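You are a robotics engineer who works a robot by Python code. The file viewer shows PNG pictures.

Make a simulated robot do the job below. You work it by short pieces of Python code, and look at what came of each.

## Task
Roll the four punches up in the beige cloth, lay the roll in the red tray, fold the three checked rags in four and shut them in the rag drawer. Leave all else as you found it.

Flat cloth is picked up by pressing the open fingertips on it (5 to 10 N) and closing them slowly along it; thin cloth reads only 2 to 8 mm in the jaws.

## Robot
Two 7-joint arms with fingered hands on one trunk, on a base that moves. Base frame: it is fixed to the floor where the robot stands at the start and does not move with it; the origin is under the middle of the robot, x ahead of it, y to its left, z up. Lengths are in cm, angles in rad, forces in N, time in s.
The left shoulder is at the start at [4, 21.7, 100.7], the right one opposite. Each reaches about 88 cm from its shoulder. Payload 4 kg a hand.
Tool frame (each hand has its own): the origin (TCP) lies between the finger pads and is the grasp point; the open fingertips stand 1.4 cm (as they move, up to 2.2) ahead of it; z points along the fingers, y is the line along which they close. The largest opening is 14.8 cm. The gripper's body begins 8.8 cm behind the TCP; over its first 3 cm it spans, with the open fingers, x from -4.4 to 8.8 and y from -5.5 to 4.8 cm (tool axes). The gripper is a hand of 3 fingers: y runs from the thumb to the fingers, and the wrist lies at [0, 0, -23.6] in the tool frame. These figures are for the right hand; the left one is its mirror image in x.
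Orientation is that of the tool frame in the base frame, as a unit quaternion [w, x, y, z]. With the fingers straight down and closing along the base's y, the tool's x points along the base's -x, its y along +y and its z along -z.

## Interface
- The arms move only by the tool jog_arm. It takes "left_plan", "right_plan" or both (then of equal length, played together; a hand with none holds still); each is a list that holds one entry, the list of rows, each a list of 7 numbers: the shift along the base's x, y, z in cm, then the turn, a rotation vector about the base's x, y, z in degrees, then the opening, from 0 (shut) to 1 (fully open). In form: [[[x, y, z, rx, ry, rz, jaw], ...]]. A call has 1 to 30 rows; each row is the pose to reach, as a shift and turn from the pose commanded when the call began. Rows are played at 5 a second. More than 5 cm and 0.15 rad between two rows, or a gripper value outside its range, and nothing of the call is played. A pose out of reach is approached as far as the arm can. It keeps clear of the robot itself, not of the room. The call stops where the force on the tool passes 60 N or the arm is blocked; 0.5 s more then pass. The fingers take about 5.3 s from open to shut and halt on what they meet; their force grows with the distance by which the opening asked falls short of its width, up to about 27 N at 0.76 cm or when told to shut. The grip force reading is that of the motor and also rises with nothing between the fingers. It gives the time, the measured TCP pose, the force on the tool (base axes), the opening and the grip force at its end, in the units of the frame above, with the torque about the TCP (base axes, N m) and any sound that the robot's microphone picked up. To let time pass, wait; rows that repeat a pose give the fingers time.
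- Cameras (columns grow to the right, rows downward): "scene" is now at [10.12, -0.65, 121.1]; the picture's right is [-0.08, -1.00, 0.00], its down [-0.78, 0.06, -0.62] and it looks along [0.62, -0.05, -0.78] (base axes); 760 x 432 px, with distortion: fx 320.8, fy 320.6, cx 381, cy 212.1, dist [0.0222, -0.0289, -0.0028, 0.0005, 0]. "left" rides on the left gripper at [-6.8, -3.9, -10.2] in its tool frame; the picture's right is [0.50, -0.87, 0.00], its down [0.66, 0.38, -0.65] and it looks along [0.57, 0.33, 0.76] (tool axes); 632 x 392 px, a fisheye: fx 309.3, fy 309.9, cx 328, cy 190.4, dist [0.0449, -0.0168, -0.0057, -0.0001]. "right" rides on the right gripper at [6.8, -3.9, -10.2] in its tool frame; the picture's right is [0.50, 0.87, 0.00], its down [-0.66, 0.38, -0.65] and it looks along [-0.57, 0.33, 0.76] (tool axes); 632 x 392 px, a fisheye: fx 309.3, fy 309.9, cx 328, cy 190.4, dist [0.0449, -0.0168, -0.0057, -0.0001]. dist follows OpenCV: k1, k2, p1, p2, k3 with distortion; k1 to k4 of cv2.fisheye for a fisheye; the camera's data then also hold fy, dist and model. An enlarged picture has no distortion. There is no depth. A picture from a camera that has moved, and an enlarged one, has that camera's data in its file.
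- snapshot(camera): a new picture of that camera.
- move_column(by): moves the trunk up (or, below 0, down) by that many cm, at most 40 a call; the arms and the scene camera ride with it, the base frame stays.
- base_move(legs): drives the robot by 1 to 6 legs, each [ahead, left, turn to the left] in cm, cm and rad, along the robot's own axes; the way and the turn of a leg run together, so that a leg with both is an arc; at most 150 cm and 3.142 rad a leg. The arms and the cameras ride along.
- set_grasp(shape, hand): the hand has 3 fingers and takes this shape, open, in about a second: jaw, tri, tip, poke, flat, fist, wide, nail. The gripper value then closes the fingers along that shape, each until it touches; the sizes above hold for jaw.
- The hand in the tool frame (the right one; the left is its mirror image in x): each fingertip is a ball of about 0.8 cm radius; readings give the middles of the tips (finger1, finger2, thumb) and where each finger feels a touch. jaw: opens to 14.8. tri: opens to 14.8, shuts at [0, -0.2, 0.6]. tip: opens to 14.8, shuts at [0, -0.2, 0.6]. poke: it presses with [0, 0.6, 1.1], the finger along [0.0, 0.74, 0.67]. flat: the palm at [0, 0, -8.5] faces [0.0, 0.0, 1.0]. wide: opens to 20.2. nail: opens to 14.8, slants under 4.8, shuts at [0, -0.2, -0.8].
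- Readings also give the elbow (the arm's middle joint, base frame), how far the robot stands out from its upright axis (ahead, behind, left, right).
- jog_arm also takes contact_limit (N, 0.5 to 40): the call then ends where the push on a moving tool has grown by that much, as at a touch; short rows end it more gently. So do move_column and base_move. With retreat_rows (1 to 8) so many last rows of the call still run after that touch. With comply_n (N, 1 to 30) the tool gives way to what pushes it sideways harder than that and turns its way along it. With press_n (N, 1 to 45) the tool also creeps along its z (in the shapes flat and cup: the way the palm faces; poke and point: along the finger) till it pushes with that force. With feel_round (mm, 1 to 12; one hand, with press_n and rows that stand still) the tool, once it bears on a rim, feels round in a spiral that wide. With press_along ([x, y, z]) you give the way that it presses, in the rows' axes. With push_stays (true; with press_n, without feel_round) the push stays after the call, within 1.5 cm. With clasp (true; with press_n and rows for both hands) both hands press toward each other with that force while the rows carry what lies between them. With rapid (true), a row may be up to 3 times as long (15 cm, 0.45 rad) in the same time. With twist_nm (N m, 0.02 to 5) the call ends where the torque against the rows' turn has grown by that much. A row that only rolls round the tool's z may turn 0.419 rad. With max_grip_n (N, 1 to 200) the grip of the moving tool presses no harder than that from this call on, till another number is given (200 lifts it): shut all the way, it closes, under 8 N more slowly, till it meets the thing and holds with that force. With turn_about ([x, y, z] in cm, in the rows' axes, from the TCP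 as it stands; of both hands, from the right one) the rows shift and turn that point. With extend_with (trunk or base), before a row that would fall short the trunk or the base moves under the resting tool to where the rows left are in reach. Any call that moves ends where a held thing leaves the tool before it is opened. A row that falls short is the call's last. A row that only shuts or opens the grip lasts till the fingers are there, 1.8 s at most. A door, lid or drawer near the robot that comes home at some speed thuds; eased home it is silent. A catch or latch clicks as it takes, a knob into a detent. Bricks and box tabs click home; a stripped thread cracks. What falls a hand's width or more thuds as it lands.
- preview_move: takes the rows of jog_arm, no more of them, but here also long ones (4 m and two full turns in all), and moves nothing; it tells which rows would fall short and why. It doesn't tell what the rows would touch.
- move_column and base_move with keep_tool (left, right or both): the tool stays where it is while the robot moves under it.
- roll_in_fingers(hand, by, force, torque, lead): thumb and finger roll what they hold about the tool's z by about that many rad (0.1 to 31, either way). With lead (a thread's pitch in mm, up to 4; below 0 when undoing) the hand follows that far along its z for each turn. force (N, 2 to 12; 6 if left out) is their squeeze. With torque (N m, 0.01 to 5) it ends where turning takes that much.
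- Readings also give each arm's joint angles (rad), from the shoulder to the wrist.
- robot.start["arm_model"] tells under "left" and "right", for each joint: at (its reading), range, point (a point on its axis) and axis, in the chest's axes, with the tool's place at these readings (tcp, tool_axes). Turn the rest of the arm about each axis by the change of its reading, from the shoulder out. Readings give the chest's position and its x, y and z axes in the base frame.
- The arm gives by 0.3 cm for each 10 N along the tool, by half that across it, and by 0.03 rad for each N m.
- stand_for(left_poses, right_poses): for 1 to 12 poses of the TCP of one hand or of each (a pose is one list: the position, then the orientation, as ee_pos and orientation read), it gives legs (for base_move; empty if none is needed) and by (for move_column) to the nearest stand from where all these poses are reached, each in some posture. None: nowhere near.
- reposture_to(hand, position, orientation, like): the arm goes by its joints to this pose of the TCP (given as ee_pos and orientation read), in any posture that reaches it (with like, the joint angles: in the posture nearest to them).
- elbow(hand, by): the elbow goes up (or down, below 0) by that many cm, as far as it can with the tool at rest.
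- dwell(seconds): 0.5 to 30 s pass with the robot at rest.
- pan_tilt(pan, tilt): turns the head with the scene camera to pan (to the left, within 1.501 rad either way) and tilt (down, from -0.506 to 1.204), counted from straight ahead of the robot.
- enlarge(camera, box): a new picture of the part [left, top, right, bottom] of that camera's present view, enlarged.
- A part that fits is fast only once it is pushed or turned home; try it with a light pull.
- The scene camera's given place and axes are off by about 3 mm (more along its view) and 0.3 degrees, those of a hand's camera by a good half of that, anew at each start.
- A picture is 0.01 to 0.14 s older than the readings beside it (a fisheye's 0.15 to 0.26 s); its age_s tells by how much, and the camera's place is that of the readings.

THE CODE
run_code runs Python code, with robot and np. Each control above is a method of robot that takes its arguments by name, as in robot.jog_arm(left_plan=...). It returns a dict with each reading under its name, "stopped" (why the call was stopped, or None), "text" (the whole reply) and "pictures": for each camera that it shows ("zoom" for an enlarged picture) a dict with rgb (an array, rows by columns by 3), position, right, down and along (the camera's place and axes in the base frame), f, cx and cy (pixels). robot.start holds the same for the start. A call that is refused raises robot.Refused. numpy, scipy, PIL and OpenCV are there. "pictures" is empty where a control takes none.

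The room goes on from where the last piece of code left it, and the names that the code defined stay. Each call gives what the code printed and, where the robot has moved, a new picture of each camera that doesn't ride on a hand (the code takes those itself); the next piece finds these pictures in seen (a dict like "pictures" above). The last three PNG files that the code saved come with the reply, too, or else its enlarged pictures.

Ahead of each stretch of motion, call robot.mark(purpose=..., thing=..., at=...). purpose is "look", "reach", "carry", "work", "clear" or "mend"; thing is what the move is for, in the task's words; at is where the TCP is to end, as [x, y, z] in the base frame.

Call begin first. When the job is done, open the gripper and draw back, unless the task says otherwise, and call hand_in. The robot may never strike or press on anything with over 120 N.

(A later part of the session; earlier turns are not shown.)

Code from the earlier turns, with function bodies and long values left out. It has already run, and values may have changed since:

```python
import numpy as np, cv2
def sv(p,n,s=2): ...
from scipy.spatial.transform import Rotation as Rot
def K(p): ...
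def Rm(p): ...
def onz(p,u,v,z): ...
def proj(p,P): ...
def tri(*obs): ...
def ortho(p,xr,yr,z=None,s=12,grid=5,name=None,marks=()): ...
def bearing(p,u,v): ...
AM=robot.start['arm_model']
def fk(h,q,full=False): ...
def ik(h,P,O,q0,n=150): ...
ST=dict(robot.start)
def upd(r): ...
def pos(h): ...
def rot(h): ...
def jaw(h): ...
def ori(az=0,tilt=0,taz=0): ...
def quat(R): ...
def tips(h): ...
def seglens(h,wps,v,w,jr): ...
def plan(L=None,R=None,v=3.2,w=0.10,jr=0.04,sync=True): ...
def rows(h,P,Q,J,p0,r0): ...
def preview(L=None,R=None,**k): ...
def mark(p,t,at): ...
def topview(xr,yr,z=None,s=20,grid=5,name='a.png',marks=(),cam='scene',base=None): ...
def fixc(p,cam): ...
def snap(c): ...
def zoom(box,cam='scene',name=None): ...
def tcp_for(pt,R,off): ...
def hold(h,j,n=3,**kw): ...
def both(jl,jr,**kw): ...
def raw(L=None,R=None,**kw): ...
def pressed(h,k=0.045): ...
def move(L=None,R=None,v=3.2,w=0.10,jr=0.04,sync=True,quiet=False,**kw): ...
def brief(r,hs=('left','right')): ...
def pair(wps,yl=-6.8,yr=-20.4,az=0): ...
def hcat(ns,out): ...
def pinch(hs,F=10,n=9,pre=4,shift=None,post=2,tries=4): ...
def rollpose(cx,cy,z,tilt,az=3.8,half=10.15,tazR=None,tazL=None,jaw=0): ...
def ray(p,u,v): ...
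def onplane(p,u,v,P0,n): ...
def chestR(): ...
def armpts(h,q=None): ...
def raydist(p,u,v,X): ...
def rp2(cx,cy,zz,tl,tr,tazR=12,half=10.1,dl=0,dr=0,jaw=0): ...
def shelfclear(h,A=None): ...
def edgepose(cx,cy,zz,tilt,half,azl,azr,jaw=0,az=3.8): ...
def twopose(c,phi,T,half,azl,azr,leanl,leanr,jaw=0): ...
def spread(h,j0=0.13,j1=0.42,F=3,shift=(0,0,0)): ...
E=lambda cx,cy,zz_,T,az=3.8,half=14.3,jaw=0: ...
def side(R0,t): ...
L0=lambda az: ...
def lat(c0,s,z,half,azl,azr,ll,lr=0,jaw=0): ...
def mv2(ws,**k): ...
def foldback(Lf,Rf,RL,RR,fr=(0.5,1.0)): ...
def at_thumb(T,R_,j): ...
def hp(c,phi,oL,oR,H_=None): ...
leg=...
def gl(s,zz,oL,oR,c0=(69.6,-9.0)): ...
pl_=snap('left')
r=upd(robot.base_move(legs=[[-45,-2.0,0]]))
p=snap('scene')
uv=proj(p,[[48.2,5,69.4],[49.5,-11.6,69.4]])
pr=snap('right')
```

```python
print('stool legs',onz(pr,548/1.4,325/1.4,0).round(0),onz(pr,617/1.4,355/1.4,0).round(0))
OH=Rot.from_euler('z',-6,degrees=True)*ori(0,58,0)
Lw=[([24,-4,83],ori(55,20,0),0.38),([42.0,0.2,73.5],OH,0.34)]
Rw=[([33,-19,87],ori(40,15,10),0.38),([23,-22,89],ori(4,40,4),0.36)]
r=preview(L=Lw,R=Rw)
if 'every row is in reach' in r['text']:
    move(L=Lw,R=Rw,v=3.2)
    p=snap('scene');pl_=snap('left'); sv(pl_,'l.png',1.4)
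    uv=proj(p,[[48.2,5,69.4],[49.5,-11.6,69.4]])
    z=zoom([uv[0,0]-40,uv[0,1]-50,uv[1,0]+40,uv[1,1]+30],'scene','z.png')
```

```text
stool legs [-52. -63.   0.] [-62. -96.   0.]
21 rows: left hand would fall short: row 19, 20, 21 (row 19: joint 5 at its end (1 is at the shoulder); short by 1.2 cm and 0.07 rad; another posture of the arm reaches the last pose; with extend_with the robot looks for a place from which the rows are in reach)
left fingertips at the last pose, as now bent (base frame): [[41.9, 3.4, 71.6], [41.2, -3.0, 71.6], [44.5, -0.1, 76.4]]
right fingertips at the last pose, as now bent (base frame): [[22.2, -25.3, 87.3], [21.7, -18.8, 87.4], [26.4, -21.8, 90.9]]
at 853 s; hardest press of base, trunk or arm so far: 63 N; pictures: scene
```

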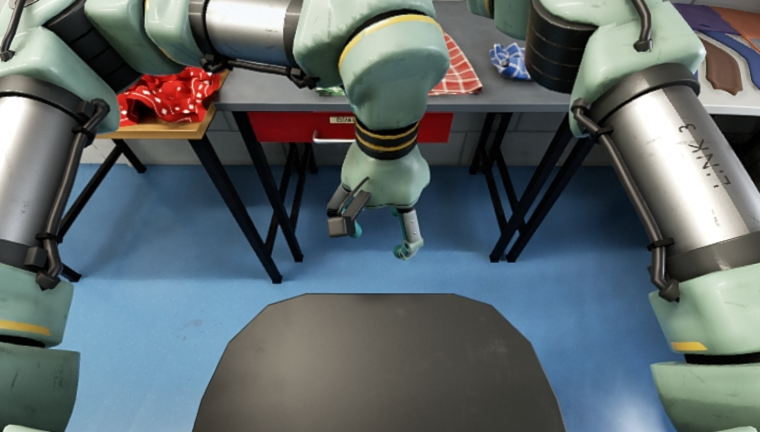

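```python
for h in('left','right'): print(h,ST[h+'_joint angles'],np.round(AM[h]['range'],2).tolist(),ST.get(h+'_elbow'))
def pv(L=None,R=None,**k):
    pl=plan(L,R,**k);a={}
    for h in pl:
        P,Q,J=pl[h];n_=len(P);ix=np.unique(np.linspace(0,n_-1,min(n_,30)).round().astype(int))
        a[h+'_plan']=[rows(h,P[ix],Q[ix],J[ix],pos(h),rot(h))]
    r=robot.preview_move(**a);t=r['text'].split('\n')
    return ' / '.join(x for x in t if 'fingertips' not in x)[:260]
for yaw in(-6,-15,4):
  for t in(48,55,65):
    O_=Rot.from_euler('z',yaw,degrees=True)*ori(0,t,0)
    print(yaw,t,pv(L=[([24,-4,83],ori(55,20,0),0.38),([43.0,0.2,73.5],O_,0.34),([48.8,0,69.4],O_,0.3),([25,-1.6,69.4],O_,0.3)]))
```

```text
left [1.798, 0.225, -1.499, 2.073, -1.943, 1.915, 2.848] [[-1.15, 2.97], [-0.4, 2.57], [-2.57, 2.57], [0.03, 2.51], [-2.86, 2.86], [-2.86, 2.86], [-3.0, 3.0]] [15.0, 14.6, 108.4]
right [1.848, -0.031, -1.892, 0.826, -1.726, 1.841, -1.002] [[-1.15, 2.97], [-0.4, 2.57], [-2.57, 2.57], [0.03, 2.51], [-2.86, 2.86], [-2.86, 2.86], [-3.0, 3.0]] [18.2, -29.8, 109.0]
-6 48 left hand would fall short: row 27, 28, 29, 30 (row 27: joint 5 at its end (1 is at the shoulder); short by 3.3 cm and 0.0 rad; another posture of the arm reaches the last pose; with extend_with the robot looks for a place from which the rows are in reach)
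-6 55 left hand would fall short: row 17, 18, 19, 20, 21, 22, 23, 24, 25, 26, 27, 28, 29, 30 (row 17: joint 5 at its end (1 is at the shoulder); short by 0.9 cm and 0.052 rad; another posture of the arm reaches the last pose; with extend_with the robot looks for a p
-6 65 left hand would fall short: row 15, 16, 17, 18, 19, 20, 21, 22, 23, 24, 25, 26, 27, 28, 29, 30 (row 15: joint 3, 5 at its end (1 is at the shoulder); short by 0.5 cm and 0.052 rad; another posture of the arm reaches the last pose; with extend_with the robot lo
-15 48 left hand would fall short: row 28, 29, 30 (row 28: joint 5 at its end (1 is at the shoulder); short by 4.7 cm and 0.0 rad; another posture of the arm reaches the last pose; with extend_with the robot looks for a place from which the rows are in reach)
-15 55 left hand would fall short: row 17, 18, 19, 20, 21, 22, 23, 24, 25, 26, 27, 28, 29, 30 (row 17: joint 5 at its end (1 is at the shoulder); short by 1.0 cm and 0.07 rad; another posture of the arm reaches the last pose; with extend_with the robot looks for a pl
-15 65 left hand would fall short: row 15, 16, 17, 18, 19, 20, 21, 22, 23, 24, 25, 26, 27, 28, 29, 30 (row 15: joint 5 at its end (1 is at the shoulder); short by 1.1 cm and 0.105 rad; another posture of the arm reaches the last pose; with extend_with the robot looks
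4 48 left hand would fall short: row 28, 29, 30 (row 28: joint 3, 5 at its end (1 is at the shoulder); short by 2.1 cm and 0.017 rad; another posture of the arm reaches the last pose; with extend_with the robot looks for a place from which the rows are in reach)
4 55 left hand would fall short: row 18, 19, 20, 21, 22, 23, 24, 25, 26, 27, 28, 29, 30 (row 18: joint 3, 5 at its end (1 is at the shoulder); short by 1.6 cm and 0.052 rad; another posture of the arm reaches the last pose; with extend_with the robot looks for a pl
4 65 left hand would fall short: row 16, 17, 18, 19, 20, 21, 22, 23, 24, 25, 26, 27, 28, 29, 30 (row 16: joint 3, 5 at its end (1 is at the shoulder); short by 0.6 cm and 0.035 rad; another posture of the arm reaches the last pose; with extend_with the robot looks
at 853 s; hardest press of base, trunk or arm so far: 63 N; pictures: scene
```

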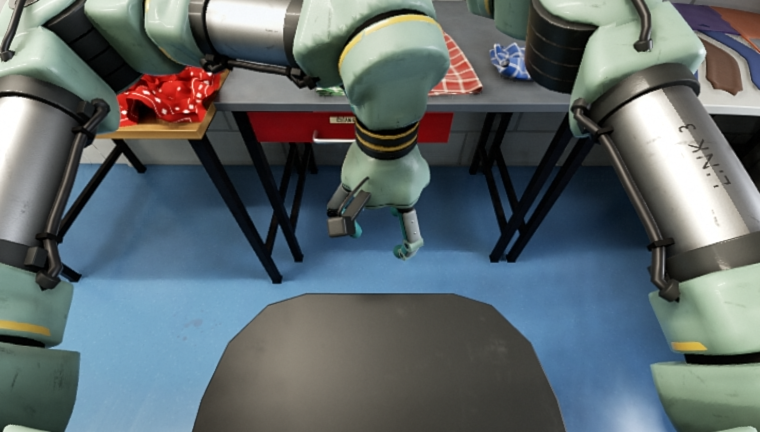

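```python
def ikw(h,P,R_,q0,C=None,CR=None):
    C=np.array(ST['chest position']) if C is None else C;CR=chestR() if CR is None else CR
    return ik(h,CR.T@(np.array(P,float)-C),CR.T@R_.as_matrix(),q0)
def scan(h,P,R_,C=None,CR=None,N=120):
    C=np.array(ST['chest position']) if C is None else C;CR=chestR() if CR is None else CR
    rg=np.array(AM[h]['range']);rs=np.random.RandomState(0);out=[]
    for i in range(N):
        q,e=ikw(h,P,R_,rs.uniform(rg[:,0],rg[:,1]),C,CR)
        if e<0.1:
            A=fk(h,q,True)[2]@CR.T+C;out.append(np.r_[q,A[3]])
    out=np.array(out)
    if len(out)==0: print('none');return out
    out=out[np.lexsort((out[:,9],out[:,5]>0))]
    last=None
    for o in out:
        if last is None or abs(o[9]-last[9])>5 or (o[5]>0)!=(last[5]>0): print(o[:7].round(2),'elbow',o[7:].round(0));last=o
    return out
print('handle start');_=scan('left',[48.8,0,69.4],OH)
print('handle end');_=scan('left',[25,-1.6,69.4],OH)
C2=np.array(ST['chest position'])+[21,5,0]
print('sandwich R');_=scan('right',[50,-7,78],ori(4,55,4),C2)
print('sandwich L');_=scan('left',[50,-20,78],ori(4,55,4),C2)
```

```text
handle start
[ 0.59 -0.1  -0.14  1.46  0.35 -1.23 -2.81] elbow [ 3.  5. 72.]
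[ 0.8   0.3  -0.81  1.46  0.5  -1.16 -2.15] elbow [ 6. 18. 77.]
[ 0.99  0.42 -1.19  1.46  0.53 -1.09 -1.84] elbow [ 9. 21. 82.]
[ 1.26  0.46 -1.65  1.46  0.54 -1.   -1.48] elbow [11. 23. 89.]
[ 1.46  0.41 -2.    1.46  0.51 -0.92 -1.19] elbow [13. 21. 95.]
[ 1.66  0.27 -2.4   1.46  0.44 -0.83 -0.78] elbow [ 15.  17. 101.]
[ 0.59 -0.11 -0.13  1.46  2.8   1.23 -0.36] elbow [ 3.  4. 72.]
handle end
[-0.01 -0.22 -0.16  2.35  0.37 -1.62 -2.82] elbow [-17.  -1.  64.]
[ 0.42  0.5  -0.93  2.35  0.44 -1.79 -1.68] elbow [-6. 23. 70.]
[ 0.67  0.62 -1.25  2.35  0.48 -1.84 -1.36] elbow [-1. 27. 76.]
[ 1.07  0.64 -1.74  2.35  0.55 -1.88 -0.94] elbow [ 6. 28. 85.]
[ 1.36  0.56 -2.1   2.35  0.6  -1.9  -0.61] elbow [10. 26. 92.]
[ 1.64  0.33 -2.48  2.35  0.65 -1.89 -0.19] elbow [ 15.  20. 100.]
[ 0.03 -0.04 -0.3   2.35  2.52  1.65 -0.44] elbow [-16.   5.  64.]
[ 0.37  0.47 -0.86  2.35  2.46  1.78  0.28] elbow [-7. 22. 69.]
[ 1.67  0.29 -2.54  2.35  2.59  1.89  1.81] elbow [ 15.  18. 101.]
sandwich R
[ 0.41 -0.22 -0.63  2.17  0.32 -2.25 -1.97] elbow [ 20. -20.  69.]
[ 0.83  0.14 -1.1   2.17  1.05 -2.64 -0.96] elbow [ 32. -32.  76.]
[ 1.06  0.22 -1.34  2.17  1.23 -2.6  -0.67] elbow [ 37. -34.  83.]
[ 1.39  0.24 -1.69  2.17  1.3  -2.36 -0.43] elbow [ 40. -35.  93.]
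[ 1.88  0.04 -2.22  2.17  1.24 -1.81 -0.18] elbow [ 39. -28. 110.]
[ 2.16 -0.25 -2.54  2.17  1.11 -1.38  0.05] elbow [ 34. -18. 117.]
[ 0.31 -0.37 -0.51  2.17  1.86  2.07 -0.53] elbow [ 16. -16.  69.]
[ 0.76  0.1  -1.01  2.17  1.93  2.62 -0.12] elbow [ 31. -30.  74.]
[ 1.51  0.22 -1.82  2.17  2.83  2.24  1.16] elbow [ 41. -34.  97.]
[ 2.13 -0.21 -2.5   2.17 -2.83  1.44  2.32] elbow [ 35. -20. 117.]
sandwich L
[ 0.58 -0.37 -0.94  1.8   0.29 -2.29 -1.57] elbow [22. -2. 73.]
[ 0.91 -0.2  -1.25  1.8   0.94 -2.59 -0.88] elbow [30.  4. 79.]
[ 1.14 -0.15 -1.45  1.8   1.22 -2.57 -0.58] elbow [34.  6. 85.]
[ 1.51 -0.17 -1.8   1.8   1.39 -2.23 -0.37] elbow [37.  5. 97.]
[ 1.94 -0.36 -2.19  1.8   1.43 -1.64 -0.25] elbow [ 34.  -1. 110.]
[ 0.58 -0.37 -0.94  1.8   1.77  2.29 -0.1 ] elbow [22. -2. 73.]
[ 1.45 -0.16 -1.74  1.8   2.83  2.3   1.07] elbow [37.  6. 95.]
[ 1.84 -0.3  -2.1   1.8  -2.83  1.8   1.74] elbow [ 35.   1. 108.]
at 853 s; hardest press of base, trunk or arm so far: 63 N; pictures: none, as the robot has not moved
```

```python
def best(h,P,R_,C=None,q0=None):
    C=np.array(ST['chest position']) if C is None else C;CR=chestR()
    q=np.array(ST[h+'_joint angles']) if q0 is None else np.array(q0);res=[]
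    for j3 in(-1.3,-1.6,-1.9,-2.2,-2.45):
        qq=q.copy();qq[2]=j3;qq[4]=-2.4;qq[6]=1.2;qq[3]=1.9
        s,e=ikw(h,P,R_,qq,C,CR)
        if e<0.1 and s[5]>0 and s[4]<0:
            rg=np.array(AM[h]['range']);res.append((np.min(np.minimum(s-rg[:,0],rg[:,1]-s)),s))
    if not res: return 'x'
    m,s=max(res,key=lambda a:a[0]);return '%.2f'%m+str(s[[1,2,4,5]].round(1))
for t in(35,40,45,50):
    print('R',t,[ (yaw,best('right',[50,-7,78.8],ori(yaw,t,yaw),C2)) for yaw in(4,20,35)])
for t in(35,40,45,50):
    print('L',t,[ (yaw,best('left',[50,-20,78.8],ori(yaw,t,yaw),C2)) for yaw in(4,-15,-30)])
for t in(40,45,50):
    print('H',t,[ (yaw,best('left',[48.8,0,69.4],ori(yaw,t,yaw)),best('left',[25,-1.6,69.4],ori(yaw,t-15,yaw))) for yaw in(4,-10,-20)])
```

```text
R 35 [(4, '0.33[ 0.2 -2.  -2.5  1.6]'), (20, '0.33[ 0.3 -2.  -2.5  1.4]'), (35, '0.41[ 0.4 -2.  -2.4  1.1]')]
R 40 [(4, '0.21[ 0.2 -2.  -2.7  1.6]'), (20, '0.18[ 0.3 -2.  -2.7  1.4]'), (35, '0.24[ 0.4 -2.  -2.6  1.1]')]
R 45 [(4, '0.09[ 0.1 -2.1 -2.8  1.7]'), (20, '0.03[ 0.3 -2.1 -2.8  1.4]'), (35, '0.06[ 0.4 -2.  -2.8  1.2]')]
R 50 [(4, '0.03[ 0.  -2.2 -2.8  1.6]'), (20, 'x'), (35, 'x')]
L 35 [(4, '0.25[-0.1 -1.8 -2.6  1.8]'), (-15, '0.35[-0.  -1.8 -2.5  1.5]'), (-30, '0.41[ 0.1 -1.8 -2.5  1.3]')]
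L 40 [(4, '0.23[-0.2 -1.9 -2.6  1.8]'), (-15, '0.23[-0.  -1.9 -2.6  1.5]'), (-30, '0.27[ 0.1 -1.9 -2.6  1.3]')]
L 45 [(4, '0.18[-0.2 -1.9 -2.7  1.7]'), (-15, '0.10[-0.  -1.9 -2.8  1.5]'), (-30, '0.12[ 0.1 -1.9 -2.7  1.3]')]
L 50 [(4, '0.09[-0.2 -2.  -2.8  1.8]'), (-15, '0.03[-0.1 -2.1 -2.8  1.5]'), (-30, 'x')]
H 40 [(4, '0.35[ 0.3 -2.  -2.5  1. ]', '0.26[ 0.5 -2.  -2.6  1.5]'), (-10, '0.51[ 0.4 -2.  -2.4  0.8]', '0.29[ 0.5 -2.1 -2.6  1.3]'), (-20, '0.68[ 0.4 -1.9 -2.2  0.7]', '0.35[ 0.6 -2.1 -2.5  1.2]')]
H 45 [(4, '0.19[ 0.3 -2.  -2.7  1. ]', '0.11[ 0.4 -2.1 -2.7  1.5]'), (-10, '0.32[ 0.4 -2.  -2.5  0.8]', '0.13[ 0.5 -2.1 -2.7  1.3]'), (-20, '0.53[ 0.4 -2.  -2.3  0.6]', '0.18[ 0.6 -2.1 -2.7  1.2]')]
H 50 [(4, '0.03[ 0.3 -2.  -2.8  1.1]', 'x'), (-10, '0.10[ 0.4 -2.  -2.8  0.8]', 'x'), (-20, '0.29[ 0.5 -1.8 -2.6  0.6]', 'x')]
at 853 s; hardest press of base, trunk or arm so far: 63 N; pictures: none, as the robot has not moved
```

```python
OH=ori(64,30,4)
Lw=[([27,-5,83.5],ori(80,15,4),0.34),([44.3,-2.3,76.5],OH,0.28)]
Rw=[([33,-19,87],ori(40,15,10),0.40),([23,-24,89],ori(4,30,4),0.40)]
t=pv(L=Lw+[([48.7,-2,69.4],OH,0.28),([24.5,-3.6,69.4],OH,0.28)]);print(t)
t2=pv(L=Lw,R=Rw);print(t2)
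if 'every row' in t and 'every row' in t2:
    move(L=Lw,R=Rw,v=3.2)
    p=snap('scene');pl_=snap('left'); sv(pl_,'l.png',1.4)
    uv=proj(p,[[48.2,5,69.4],[49.5,-11.6,69.4]])
    z=zoom([uv[0,0]-40,uv[0,1]-50,uv[1,0]+40,uv[1,1]+30],'scene','z.png')
```

```text
left hand would fall short: row 15, 16, 17, 18, 19, 20, 21, 22 (row 15: the arm would meet the other arm; short by 0.7 cm and 0.0 rad; another posture of the arm reaches the last pose; with extend_with the robot looks for a place from which the rows are in rea
every row is in reach
at 853 s; hardest press of base, trunk or arm so far: 63 N; pictures: scene
```

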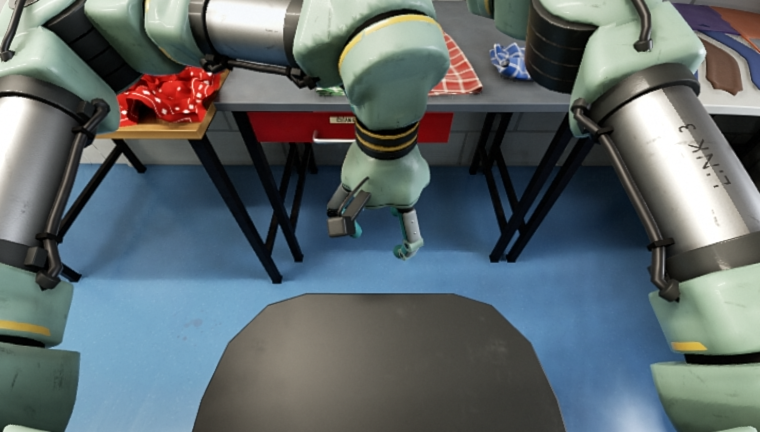

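```python
move(L=Lw,R=Rw,v=3.2)
p=snap('scene');pl_=snap('left'); sv(pl_,'l.png',1.4)
uv=proj(p,[[48.2,5,69.4],[49.5,-11.6,69.4]])
z=zoom([uv[0,0]-40,uv[0,1]-50,uv[1,0]+40,uv[1,1]+30],'scene','z.png')
print(pv(L=[([48.7,-2,69.4],OH,0.28),([24.5,-3.6,69.4],OH,0.28)]))
```

```text
hardest press of base, trunk or arm so far: 63 N | stops so far: 2
l t 856.7 pos [44.34, -2.34, 76.39] F [0.5, 1.0, -2.1] w 4.07 g 0.1 tipz [74.46 76.54 76.58]
r t 856.7 pos [22.99, -24.11, 88.92] F [-0.6, -1.3, 1.4] w 5.87 g 0.0 tipz [87.45 87.56 90.3 ]
every row is in reach
at 857 s; hardest press of base, trunk or arm so far: 63 N; pictures: scene, l.png, z.png
```

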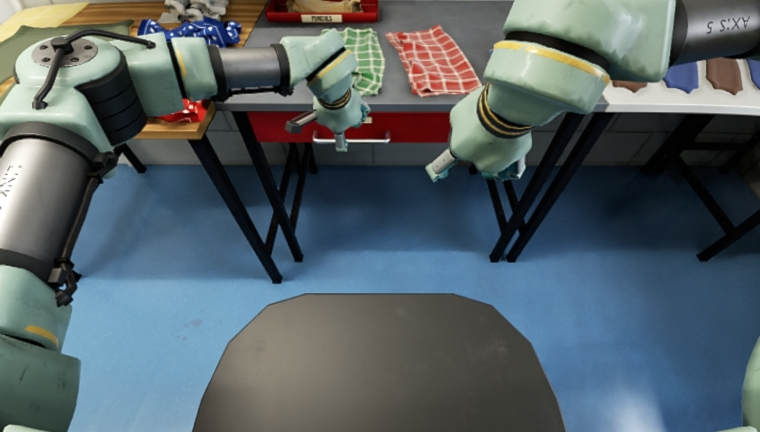

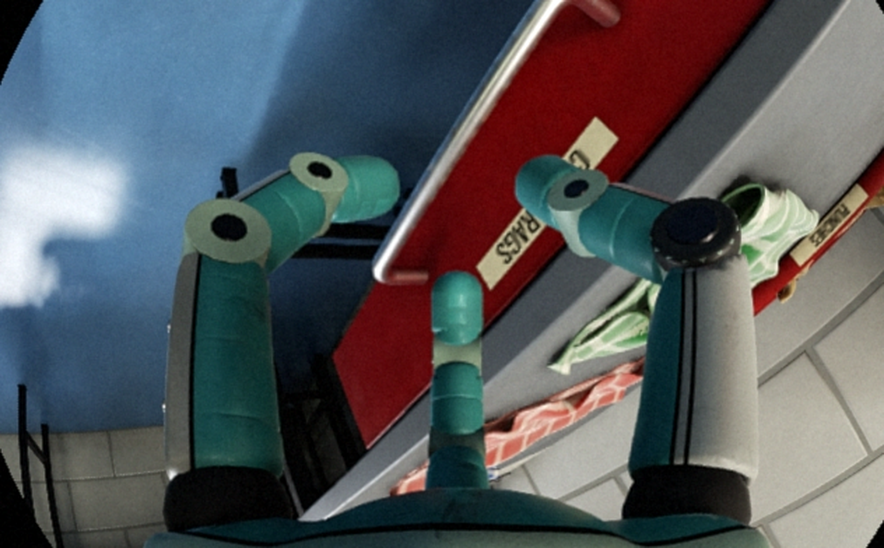

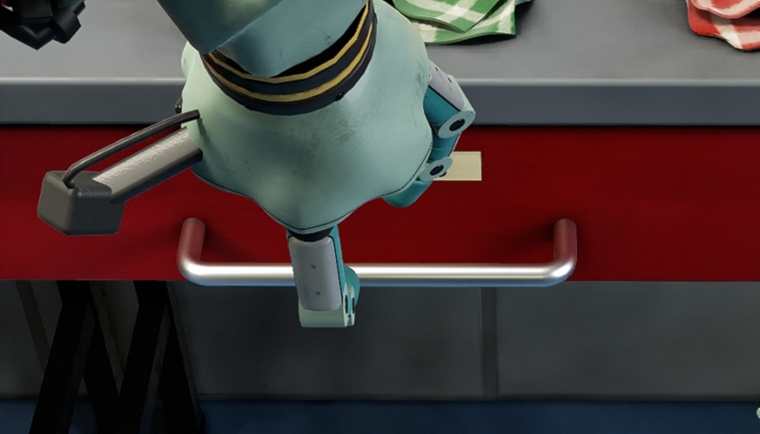

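```python
k=1.4
print('bar right bend',tri((z,563,268),(pl_,382/k,273/k)))
print('post right',tri((z,564,225),(pl_,427/k,276/k)))
print('post left',tri((z,194,224),(pl_,614/k,17/k)))
print('label right-bottom',tri((z,482,180),(pl_,476/k,267/k)),'right-top',tri((z,482,152),(pl_,493/k,290/k)))
# bar as a line: intersect the two viewing planes
def plane(p,a,b):
    d1=np.array(ray(p,*a));d2=np.array(ray(p,*b));d1=d1[-1] if d1.ndim>1 else d1;d2=d2[-1] if d2.ndim>1 else d2
    nn=np.cross(d1,d2);return nn/np.linalg.norm(nn),np.array(p['position'],float)
n1,c1_=plane(z,(230,275),(530,275));n2,c2_=plane(pl_,(395/k,240/k),(535/k,25/k))
for y in(3,-2,-9):
    X=np.linalg.solve(np.array([n1,n2,[0,1,0]]),[n1@c1_,n2@c2_,y]);print(X.round(2))
```

```text
bar right bend (array([ 49.5 , -11.8 ,  69.46]), [0.01, 0.01])
post right (array([ 52.68, -11.65,  69.61]), [0.07, 0.07])
post left (array([51.31,  6.28, 69.7 ]), [0.07, 0.07])
label right-bottom (array([52.16, -7.75, 72.32]), [0.01, 0.01]) right-top (array([52.36, -7.75, 73.84]), [0.1, 0.1])
[49.04  3.   68.53]
[49.06 -2.   68.82]
[49.08 -9.   69.23]
at 857 s; hardest press of base, trunk or arm so far: 63 N; pictures: none, as the robot has not moved
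```

```python
mark('reach','rag drawer',[48.7,-2.3,69.4])
r=move(L=[([48.65,-2.3,69.45],OH,0.26)],v=1.6,contact_limit=8)
pl_=snap('left'); sv(pl_,'l0.png',1.2)
if not r['stopped']:
    raw(L=[[0,0,0,0,0,0,0.0]]*2,max_grip_n=22)
    print(ST['left_fingertips'])
    pl_=snap('left'); sv(pl_,'l1.png',1.2)
```

```text
hardest press of base, trunk or arm so far: 63 N | stops so far: 2
l t 860.6 pos [48.69, -2.34, 69.51] F [0.4, 0.6, -2.3] w 3.81 g 0.0 tipz [67.6  69.75 69.7 ]
left_touch: [[-0.56, 0.27, 0.1], -, -] | hardest press of base, trunk or arm so far: 63 N | stops so far: 2
l t 862.9 pos [48.92, -2.1, 69.26] F [7.1, 2.7, -2.2] w 0.02 g 22.3 tipz [68.48 69.11 68.93]
[[-0.62, 0.38, 0.48], [0.35, 0.24, 0.28], [-0.05, -0.72, 0.57]]
at 863 s; hardest press of base, trunk or arm so far: 63 N; pictures: scene, l0.png, l1.png
```

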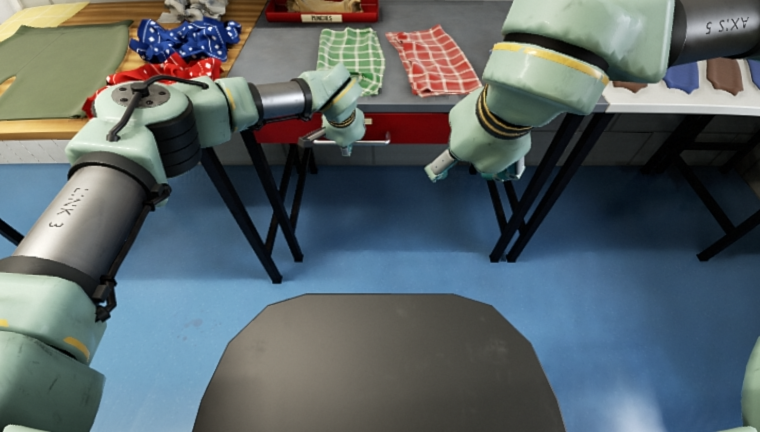

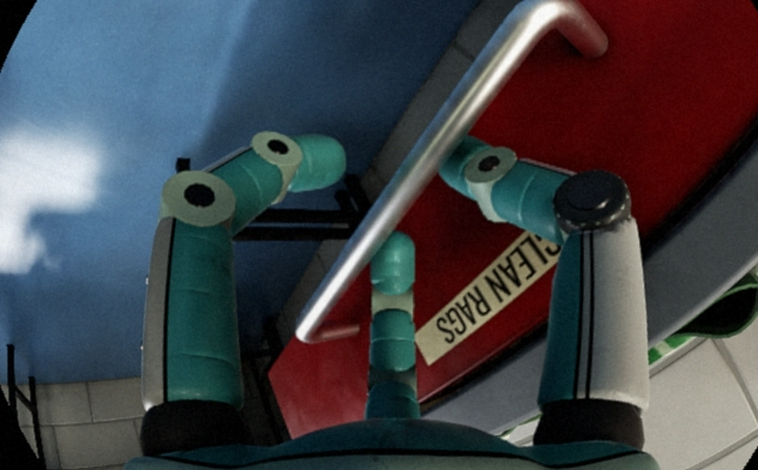

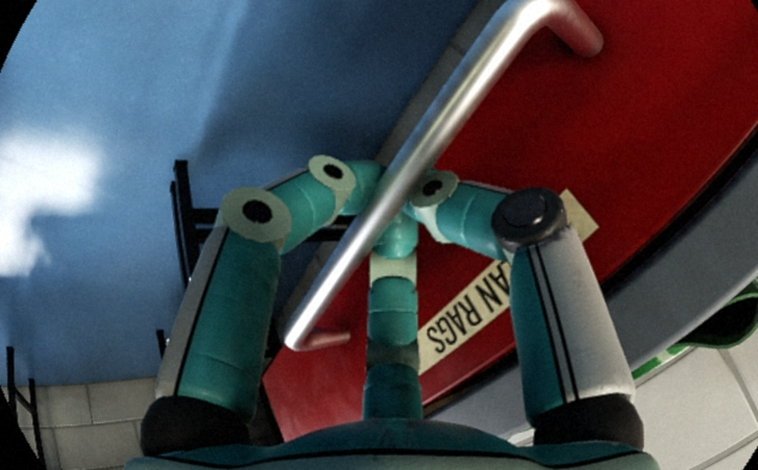

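```python
d=-np.array([np.cos(np.radians(4)),np.sin(np.radians(4)),0])
P0=pos('left')
mark('work','rag drawer',P0+d*24.5)
ss=[0.6,1.6,3]+list(np.arange(4.5,22.6,1.5))+[23.7,24.5]
r=raw(L=[[*(d*s),0,0,0,0] for s in ss],comply_n=8,contact_limit=30)
print(pos('left')-P0)
p=snap('scene'); sv(p,'s.png',1.5)
pl_=snap('left'); sv(pl_,'l.png',1.2)
```

```text
left_touch: [[-0.41, 0.29, 0.08], -, -] | hardest press of base, trunk or arm so far: 63 N | stops so far: 2
l t 873.1 pos [24.35, -3.85, 69.2] F [4.9, 1.9, -2.8] w 0.0 g 22.4 tipz [68.42 68.95 68.86]
[-24.57  -1.75  -0.06]
at 873 s; hardest press of base, trunk or arm so far: 63 N; pictures: scene, s.png, l.png
```

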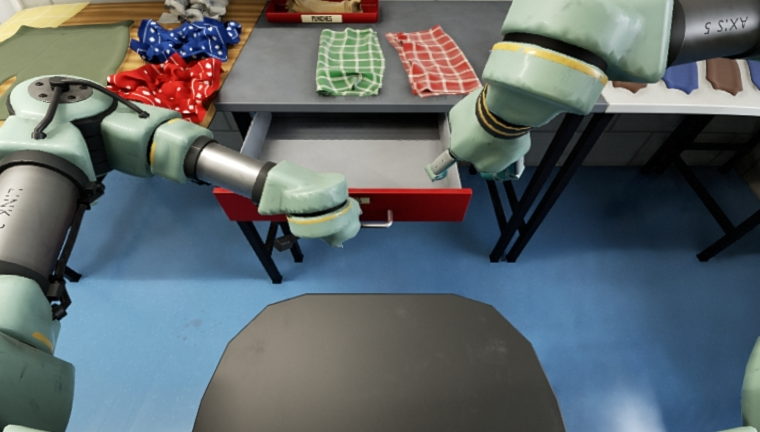

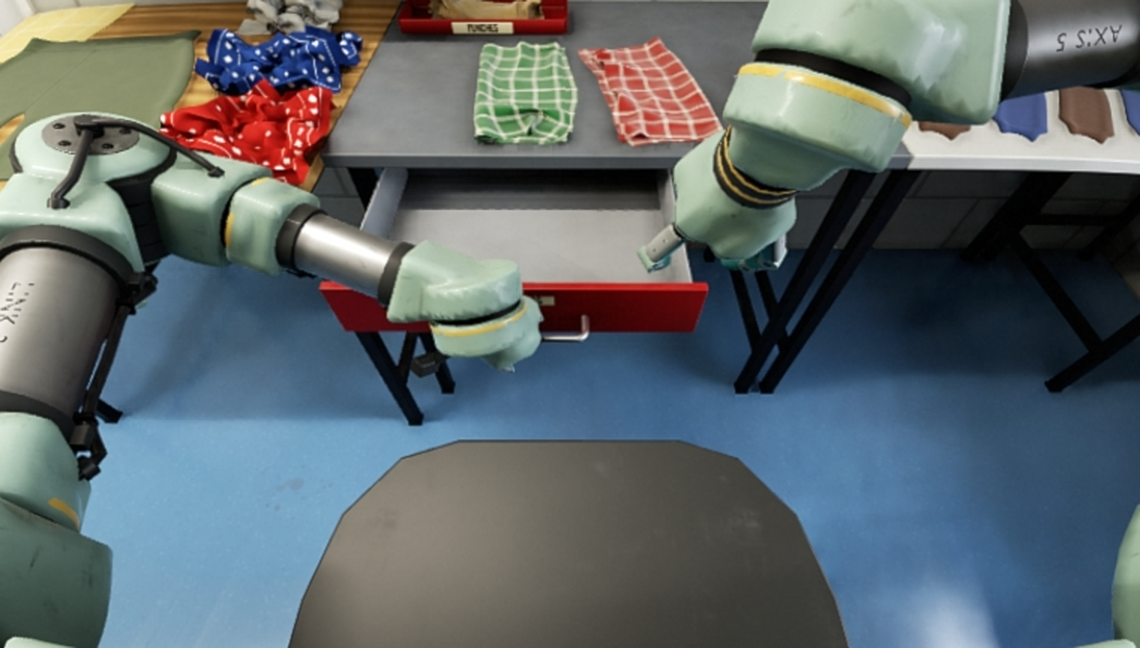

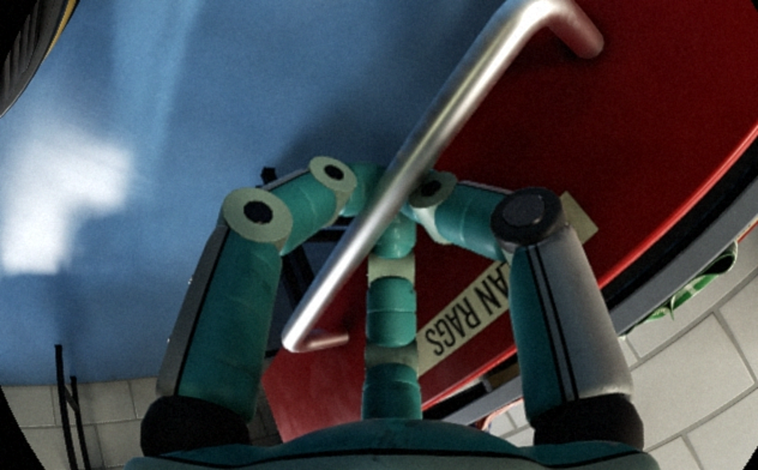

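```python
mark('clear','rag drawer',[34,0,88])
raw(L=[[0,0,0,0,0,0,0.28]],max_grip_n=200)
zt=OH.apply([0,0,1]);P0=pos('left')
Lw=[(P0-zt*6,OH,0.28),([25,-1.5,84],ori(30,16,4),0.29),([36.5,0,86],ori(-26,0,0),0.30)]
t=pv(L=Lw);print(t)
if 'every row' in t:
    move(L=Lw,v=2.8)
    mark('reach','green checked rag',[56,4.6,86])
    hd=ST['robot x, y, heading'][2]
    r=upd(robot.base_move(legs=[leg(19.3,4.7,hd)]));brief(r);print(ST['robot x, y, heading'])
    p=snap('scene'); sv(p,'s.png',1.5)
    pl_=snap('left'); sv(pl_,'l.png',1.4)
    pr=snap('right'); sv(pr,'r.png',1.4)
```

```text
hardest press of base, trunk or arm so far: 63 N | stops so far: 2
l t 875.8 pos [24.38, -3.87, 69.07] F [0.4, 0.8, -2.9] w 4.36 g 0.0 tipz [67.14 69.28 69.43]
every row is in reach
hardest press of base, trunk or arm so far: 63 N | stops so far: 2
l t 880.2 pos [36.34, -0.14, 86.49] F [-0.5, 0.8, -0.3] w 4.49 g 0.1 tipz [85.83 85.82 85.95]
hardest press of base, trunk or arm so far: 63 N | stops so far: 2
l t 882.7 pos [56.15, 4.99, 86.52] F [0.4, 0.9, -0.5] w 4.49 g 0.0 tipz [85.85 85.84 85.98]
r t 882.7 pos [42.9, -18.93, 88.97] F [-1.1, -1.4, 1.3] w 5.87 g 0.0 tipz [87.5  87.61 90.34]
[-2.29, -10.11, 0.076]
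at 883 s; hardest press of base, trunk or arm so far: 63 N; pictures: scene, s.png, l.png, r.png
```

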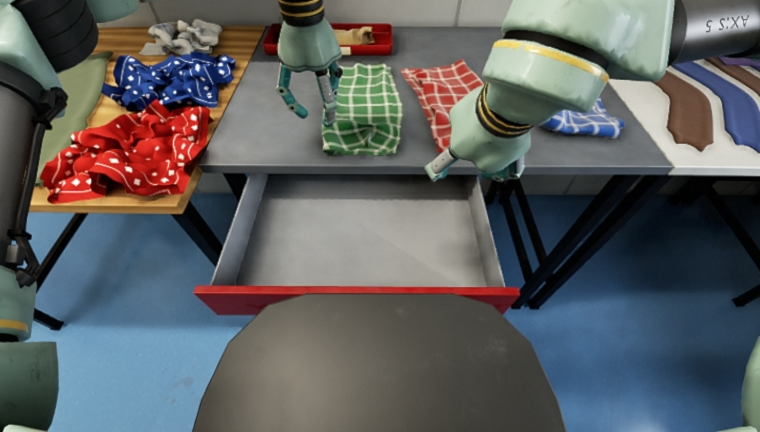

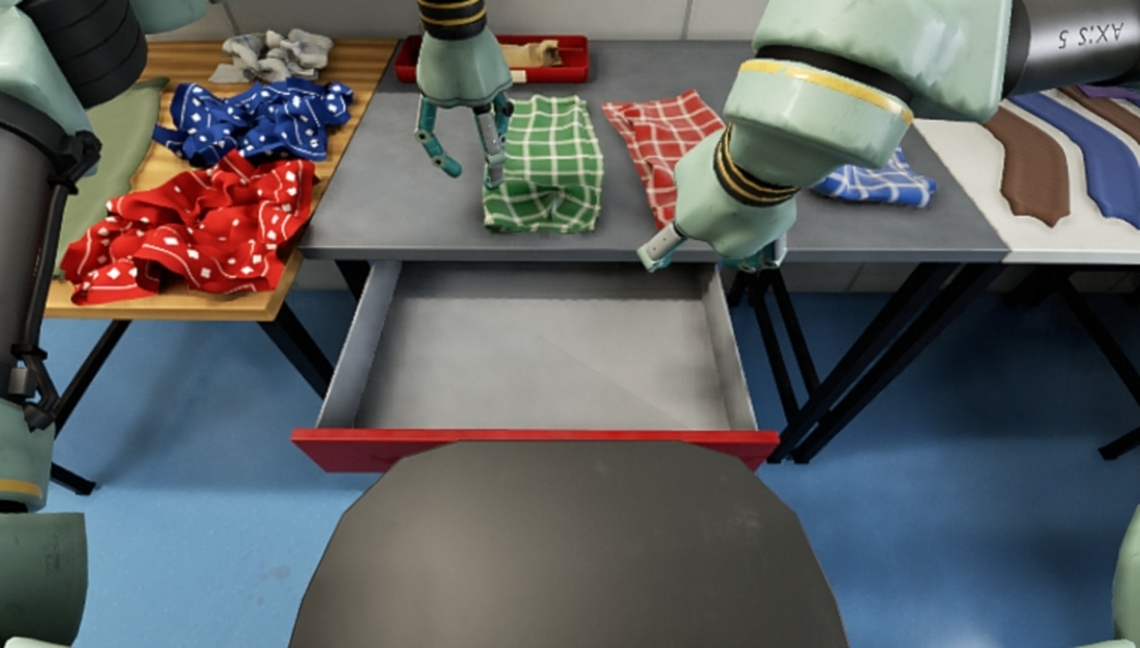

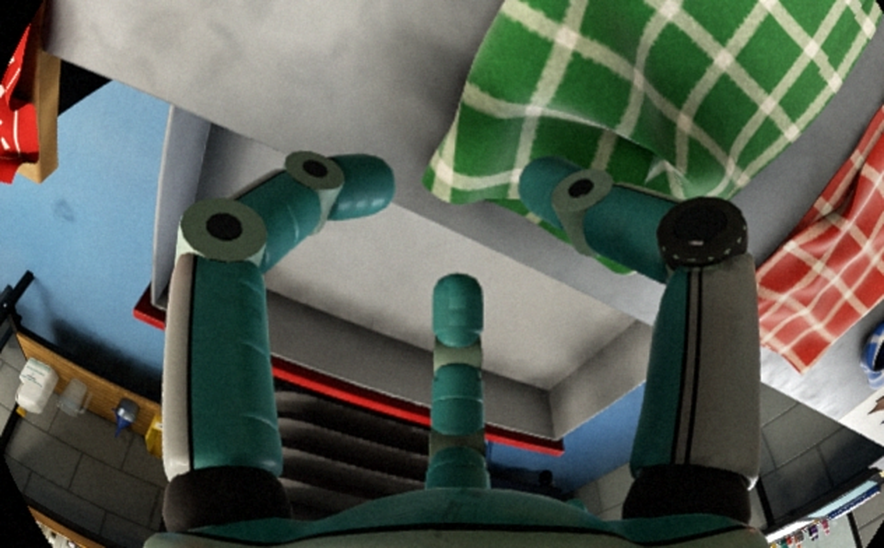

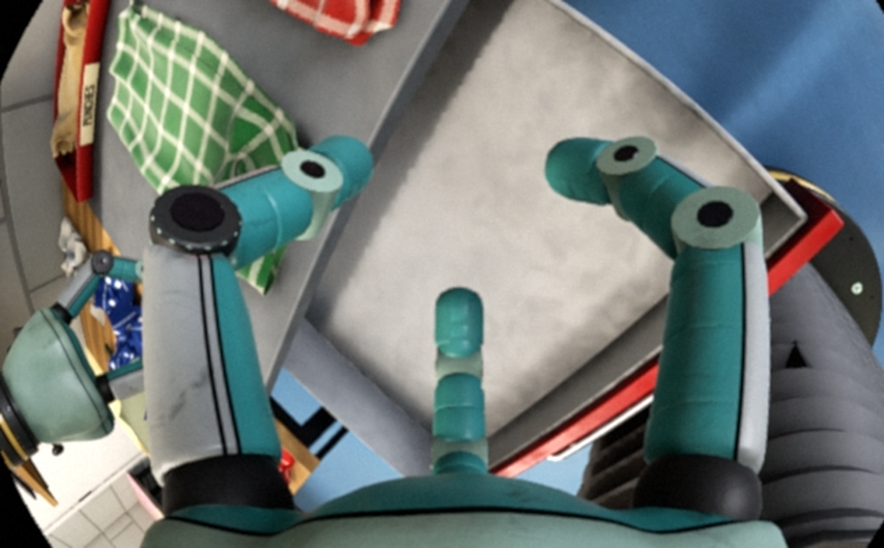

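```python
k=1.4
print('floor corner RF',tri((pl_,550/k,388/k),(pr,770/k,196/k)))
print('top corner RF',tri((pl_,555/k,441/k),(pr,806/k,220/k)))
for zf in(67.3,):
    print('floor edges',[onz(p,u/1.5,v/1.5,zf).round(1) for u,v in[(354,425),(395,297),(729,428),(702,300)]])
print('rim',[onz(p,u/1.5,v/1.5,74).round(1) for u,v in[(318,428),(373,262),(756,430),(716,264)]])
z=zoom([305,105,415,170],'scene','z.png')
ortho(pl_,(48,70),(-14,12),78.9,28,2,'lo.png',marks=[t[:2] for t in tips('left')])
```

```text
floor corner RF (array([ 30.56, -26.36,  66.9 ]), [0.03, 0.03])
top corner RF (array([ 29.97, -26.89,  73.86]), [0.3, 0.3])
floor edges [array([30.4, 18. , 67.3]), array([50.5, 19.2, 67.3]), array([ 33.5, -26.5,  67.3]), array([ 53.4, -25.1,  67.3])]
rim [array([26.9, 18.1, 74. ]), array([50.9, 20.3, 74. ]), array([ 30.2, -27.1,  74. ]), array([ 54. , -25.6,  74. ])]
at 883 s; hardest press of base, trunk or arm so far: 63 N; pictures: z.png, lo.png
```

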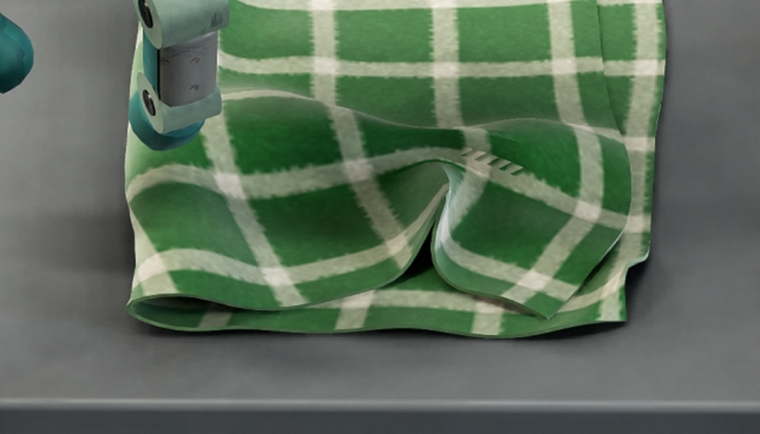

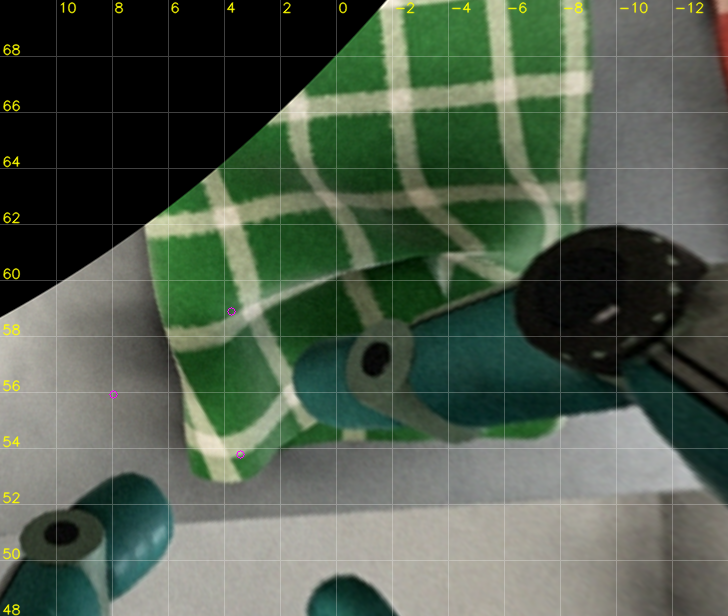

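```python
ZD=66.9
mark('reach','green checked rag',[56.7,4.0,79.9])
move(L=[([56.7,4.1,79.9],ori(-26),0.30)],v=1.8)
pl_=snap('left'); sv(pl_,'l0.png',1.3)
pinch(['left'],n=11)
pl_=snap('left'); sv(pl_,'l1.png',1.3)
z=zoom([305,105,415,170],'scene','z.png')
```

```text
hardest press of base, trunk or arm so far: 63 N | stops so far: 2
l t 884.1 pos [56.68, 4.09, 79.87] F [-0.1, 0.5, 0.0] w 4.49 g 0.1 tipz [79.21 79.19 79.33]
hardest press of base, trunk or arm so far: 63 N | stops so far: 2
l t 889.4 pos [56.84, 4.06, 79.25] F [1.0, 0.3, 10.0] w 2.13 g 27.0 tipz [79.05 79.09 79.06]
left [[-0.77, 0.41, 0.2], [0.78, 0.5, 0.16], [-0.01, -1.09, 0.2]]
at 889 s; hardest press of base, trunk or arm so far: 63 N; pictures: scene, l0.png, l1.png, z.png
```

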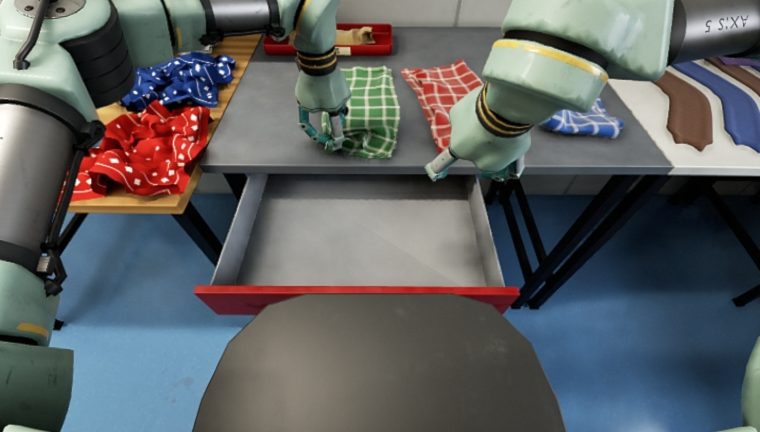

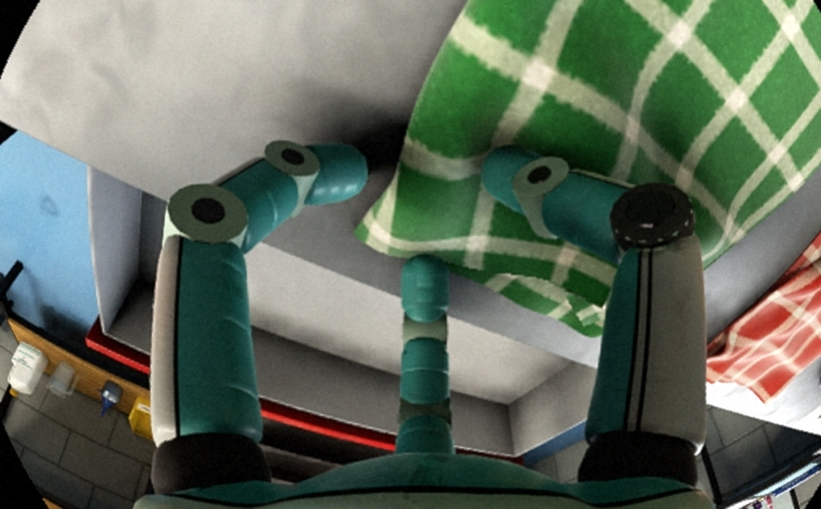

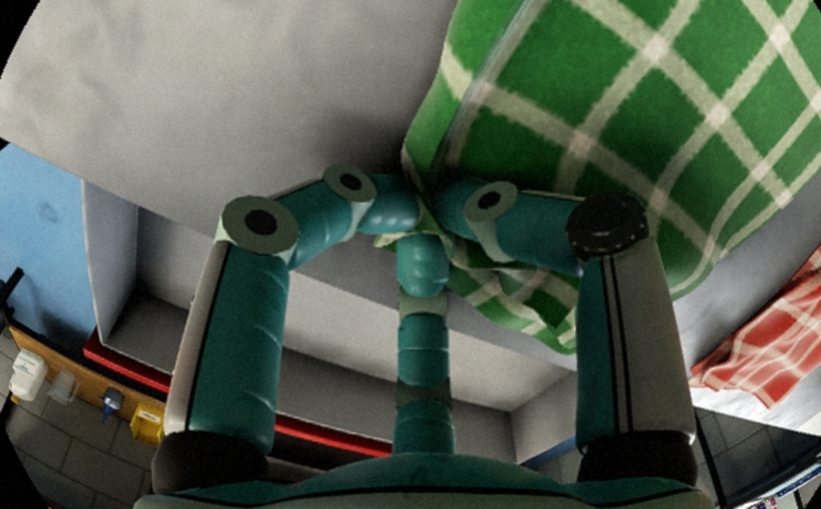

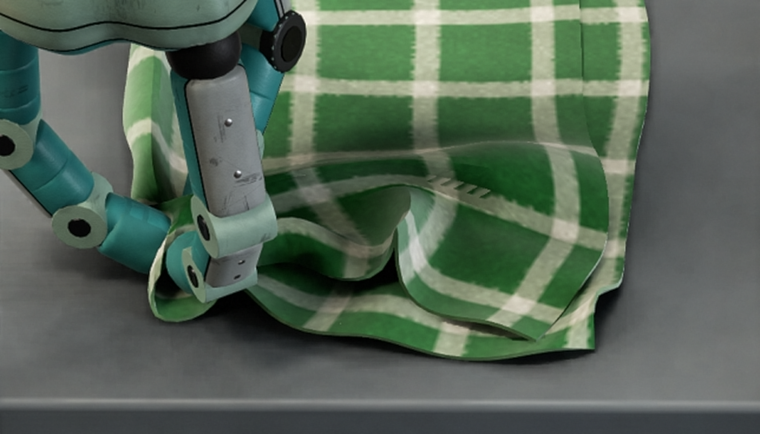

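```python
OS=ori(4,42,4)
Lw=[([56.3,4.2,80.0],ori(-26),0),([51.2,5.6,80.2],ori(-26,4,-90),0)]
Rw=[([43,-16,86],ori(4,34,4),0.42),([43.5,-6,78.5],OS,0.45)]
t=pv(L=Lw,R=Rw);print(t)
if 'every row' in t:
    mark('work','green checked rag',[51.2,5.6,80.2])
    move(L=Lw,R=Rw,v=1.8)
    pr=snap('right'); sv(pr,'r.png',1.4)
    pl_=snap('left'); sv(pl_,'l.png',1.4)
    z=zoom([300,105,420,195],'scene','z.png')
```

```text
every row is in reach
hardest press of base, trunk or arm so far: 63 N | stops so far: 2
l t 892.0 pos [51.07, 5.68, 80.09] F [0.7, 0.6, -1.1] w 2.09 g 27.3 tipz [79.95 79.97 79.95]
r t 892.0 pos [43.51, -5.93, 78.48] F [-1.9, -2.5, 2.1] w 6.29 g 0.1 tipz [76.68 76.68 80.76]
at 892 s; hardest press of base, trunk or arm so far: 63 N; pictures: scene, r.png, l.png, z.png
```

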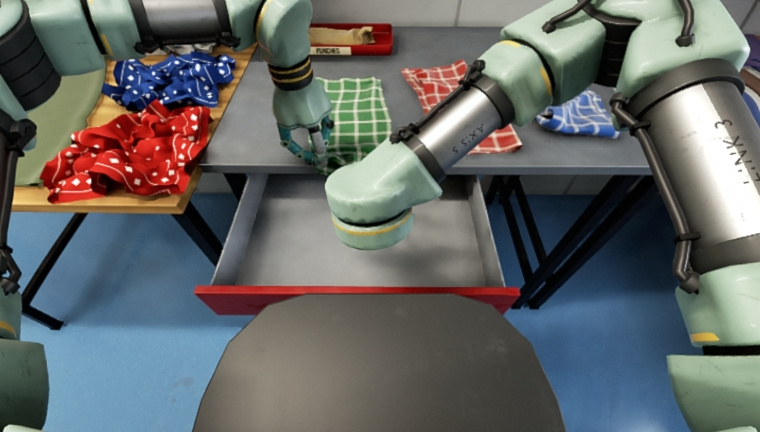

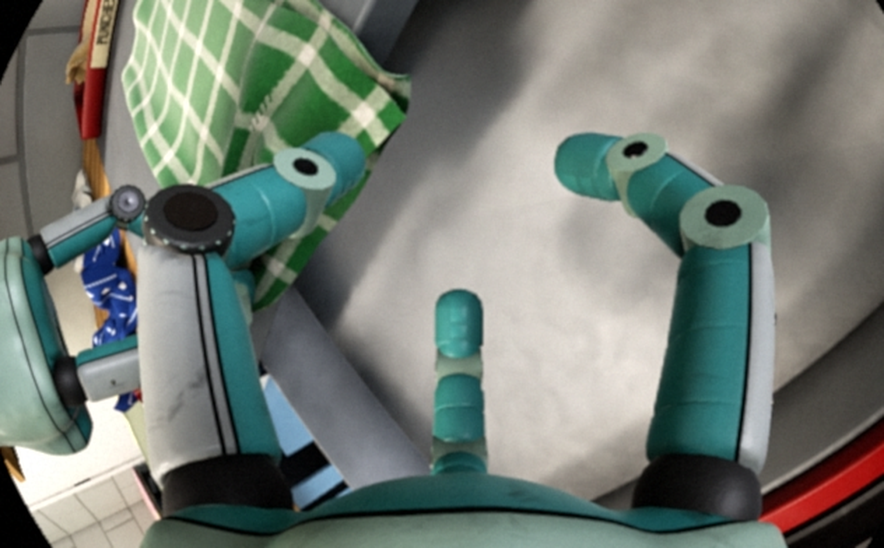

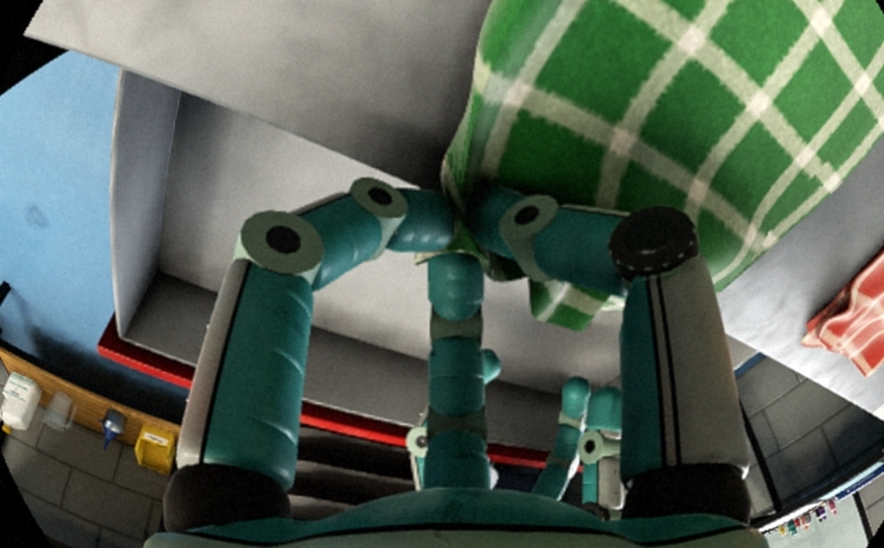

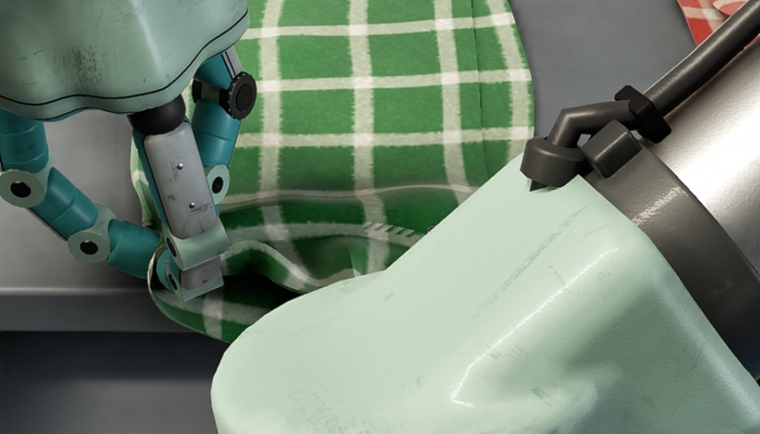

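```python
zr=zoom([160,0,330,230],'right','zr.png')
zl=zoom([330,150,520,290],'left','zl.png')
```

```text
at 892 s; hardest press of base, trunk or arm so far: 63 N; pictures: zr.png, zl.png
```

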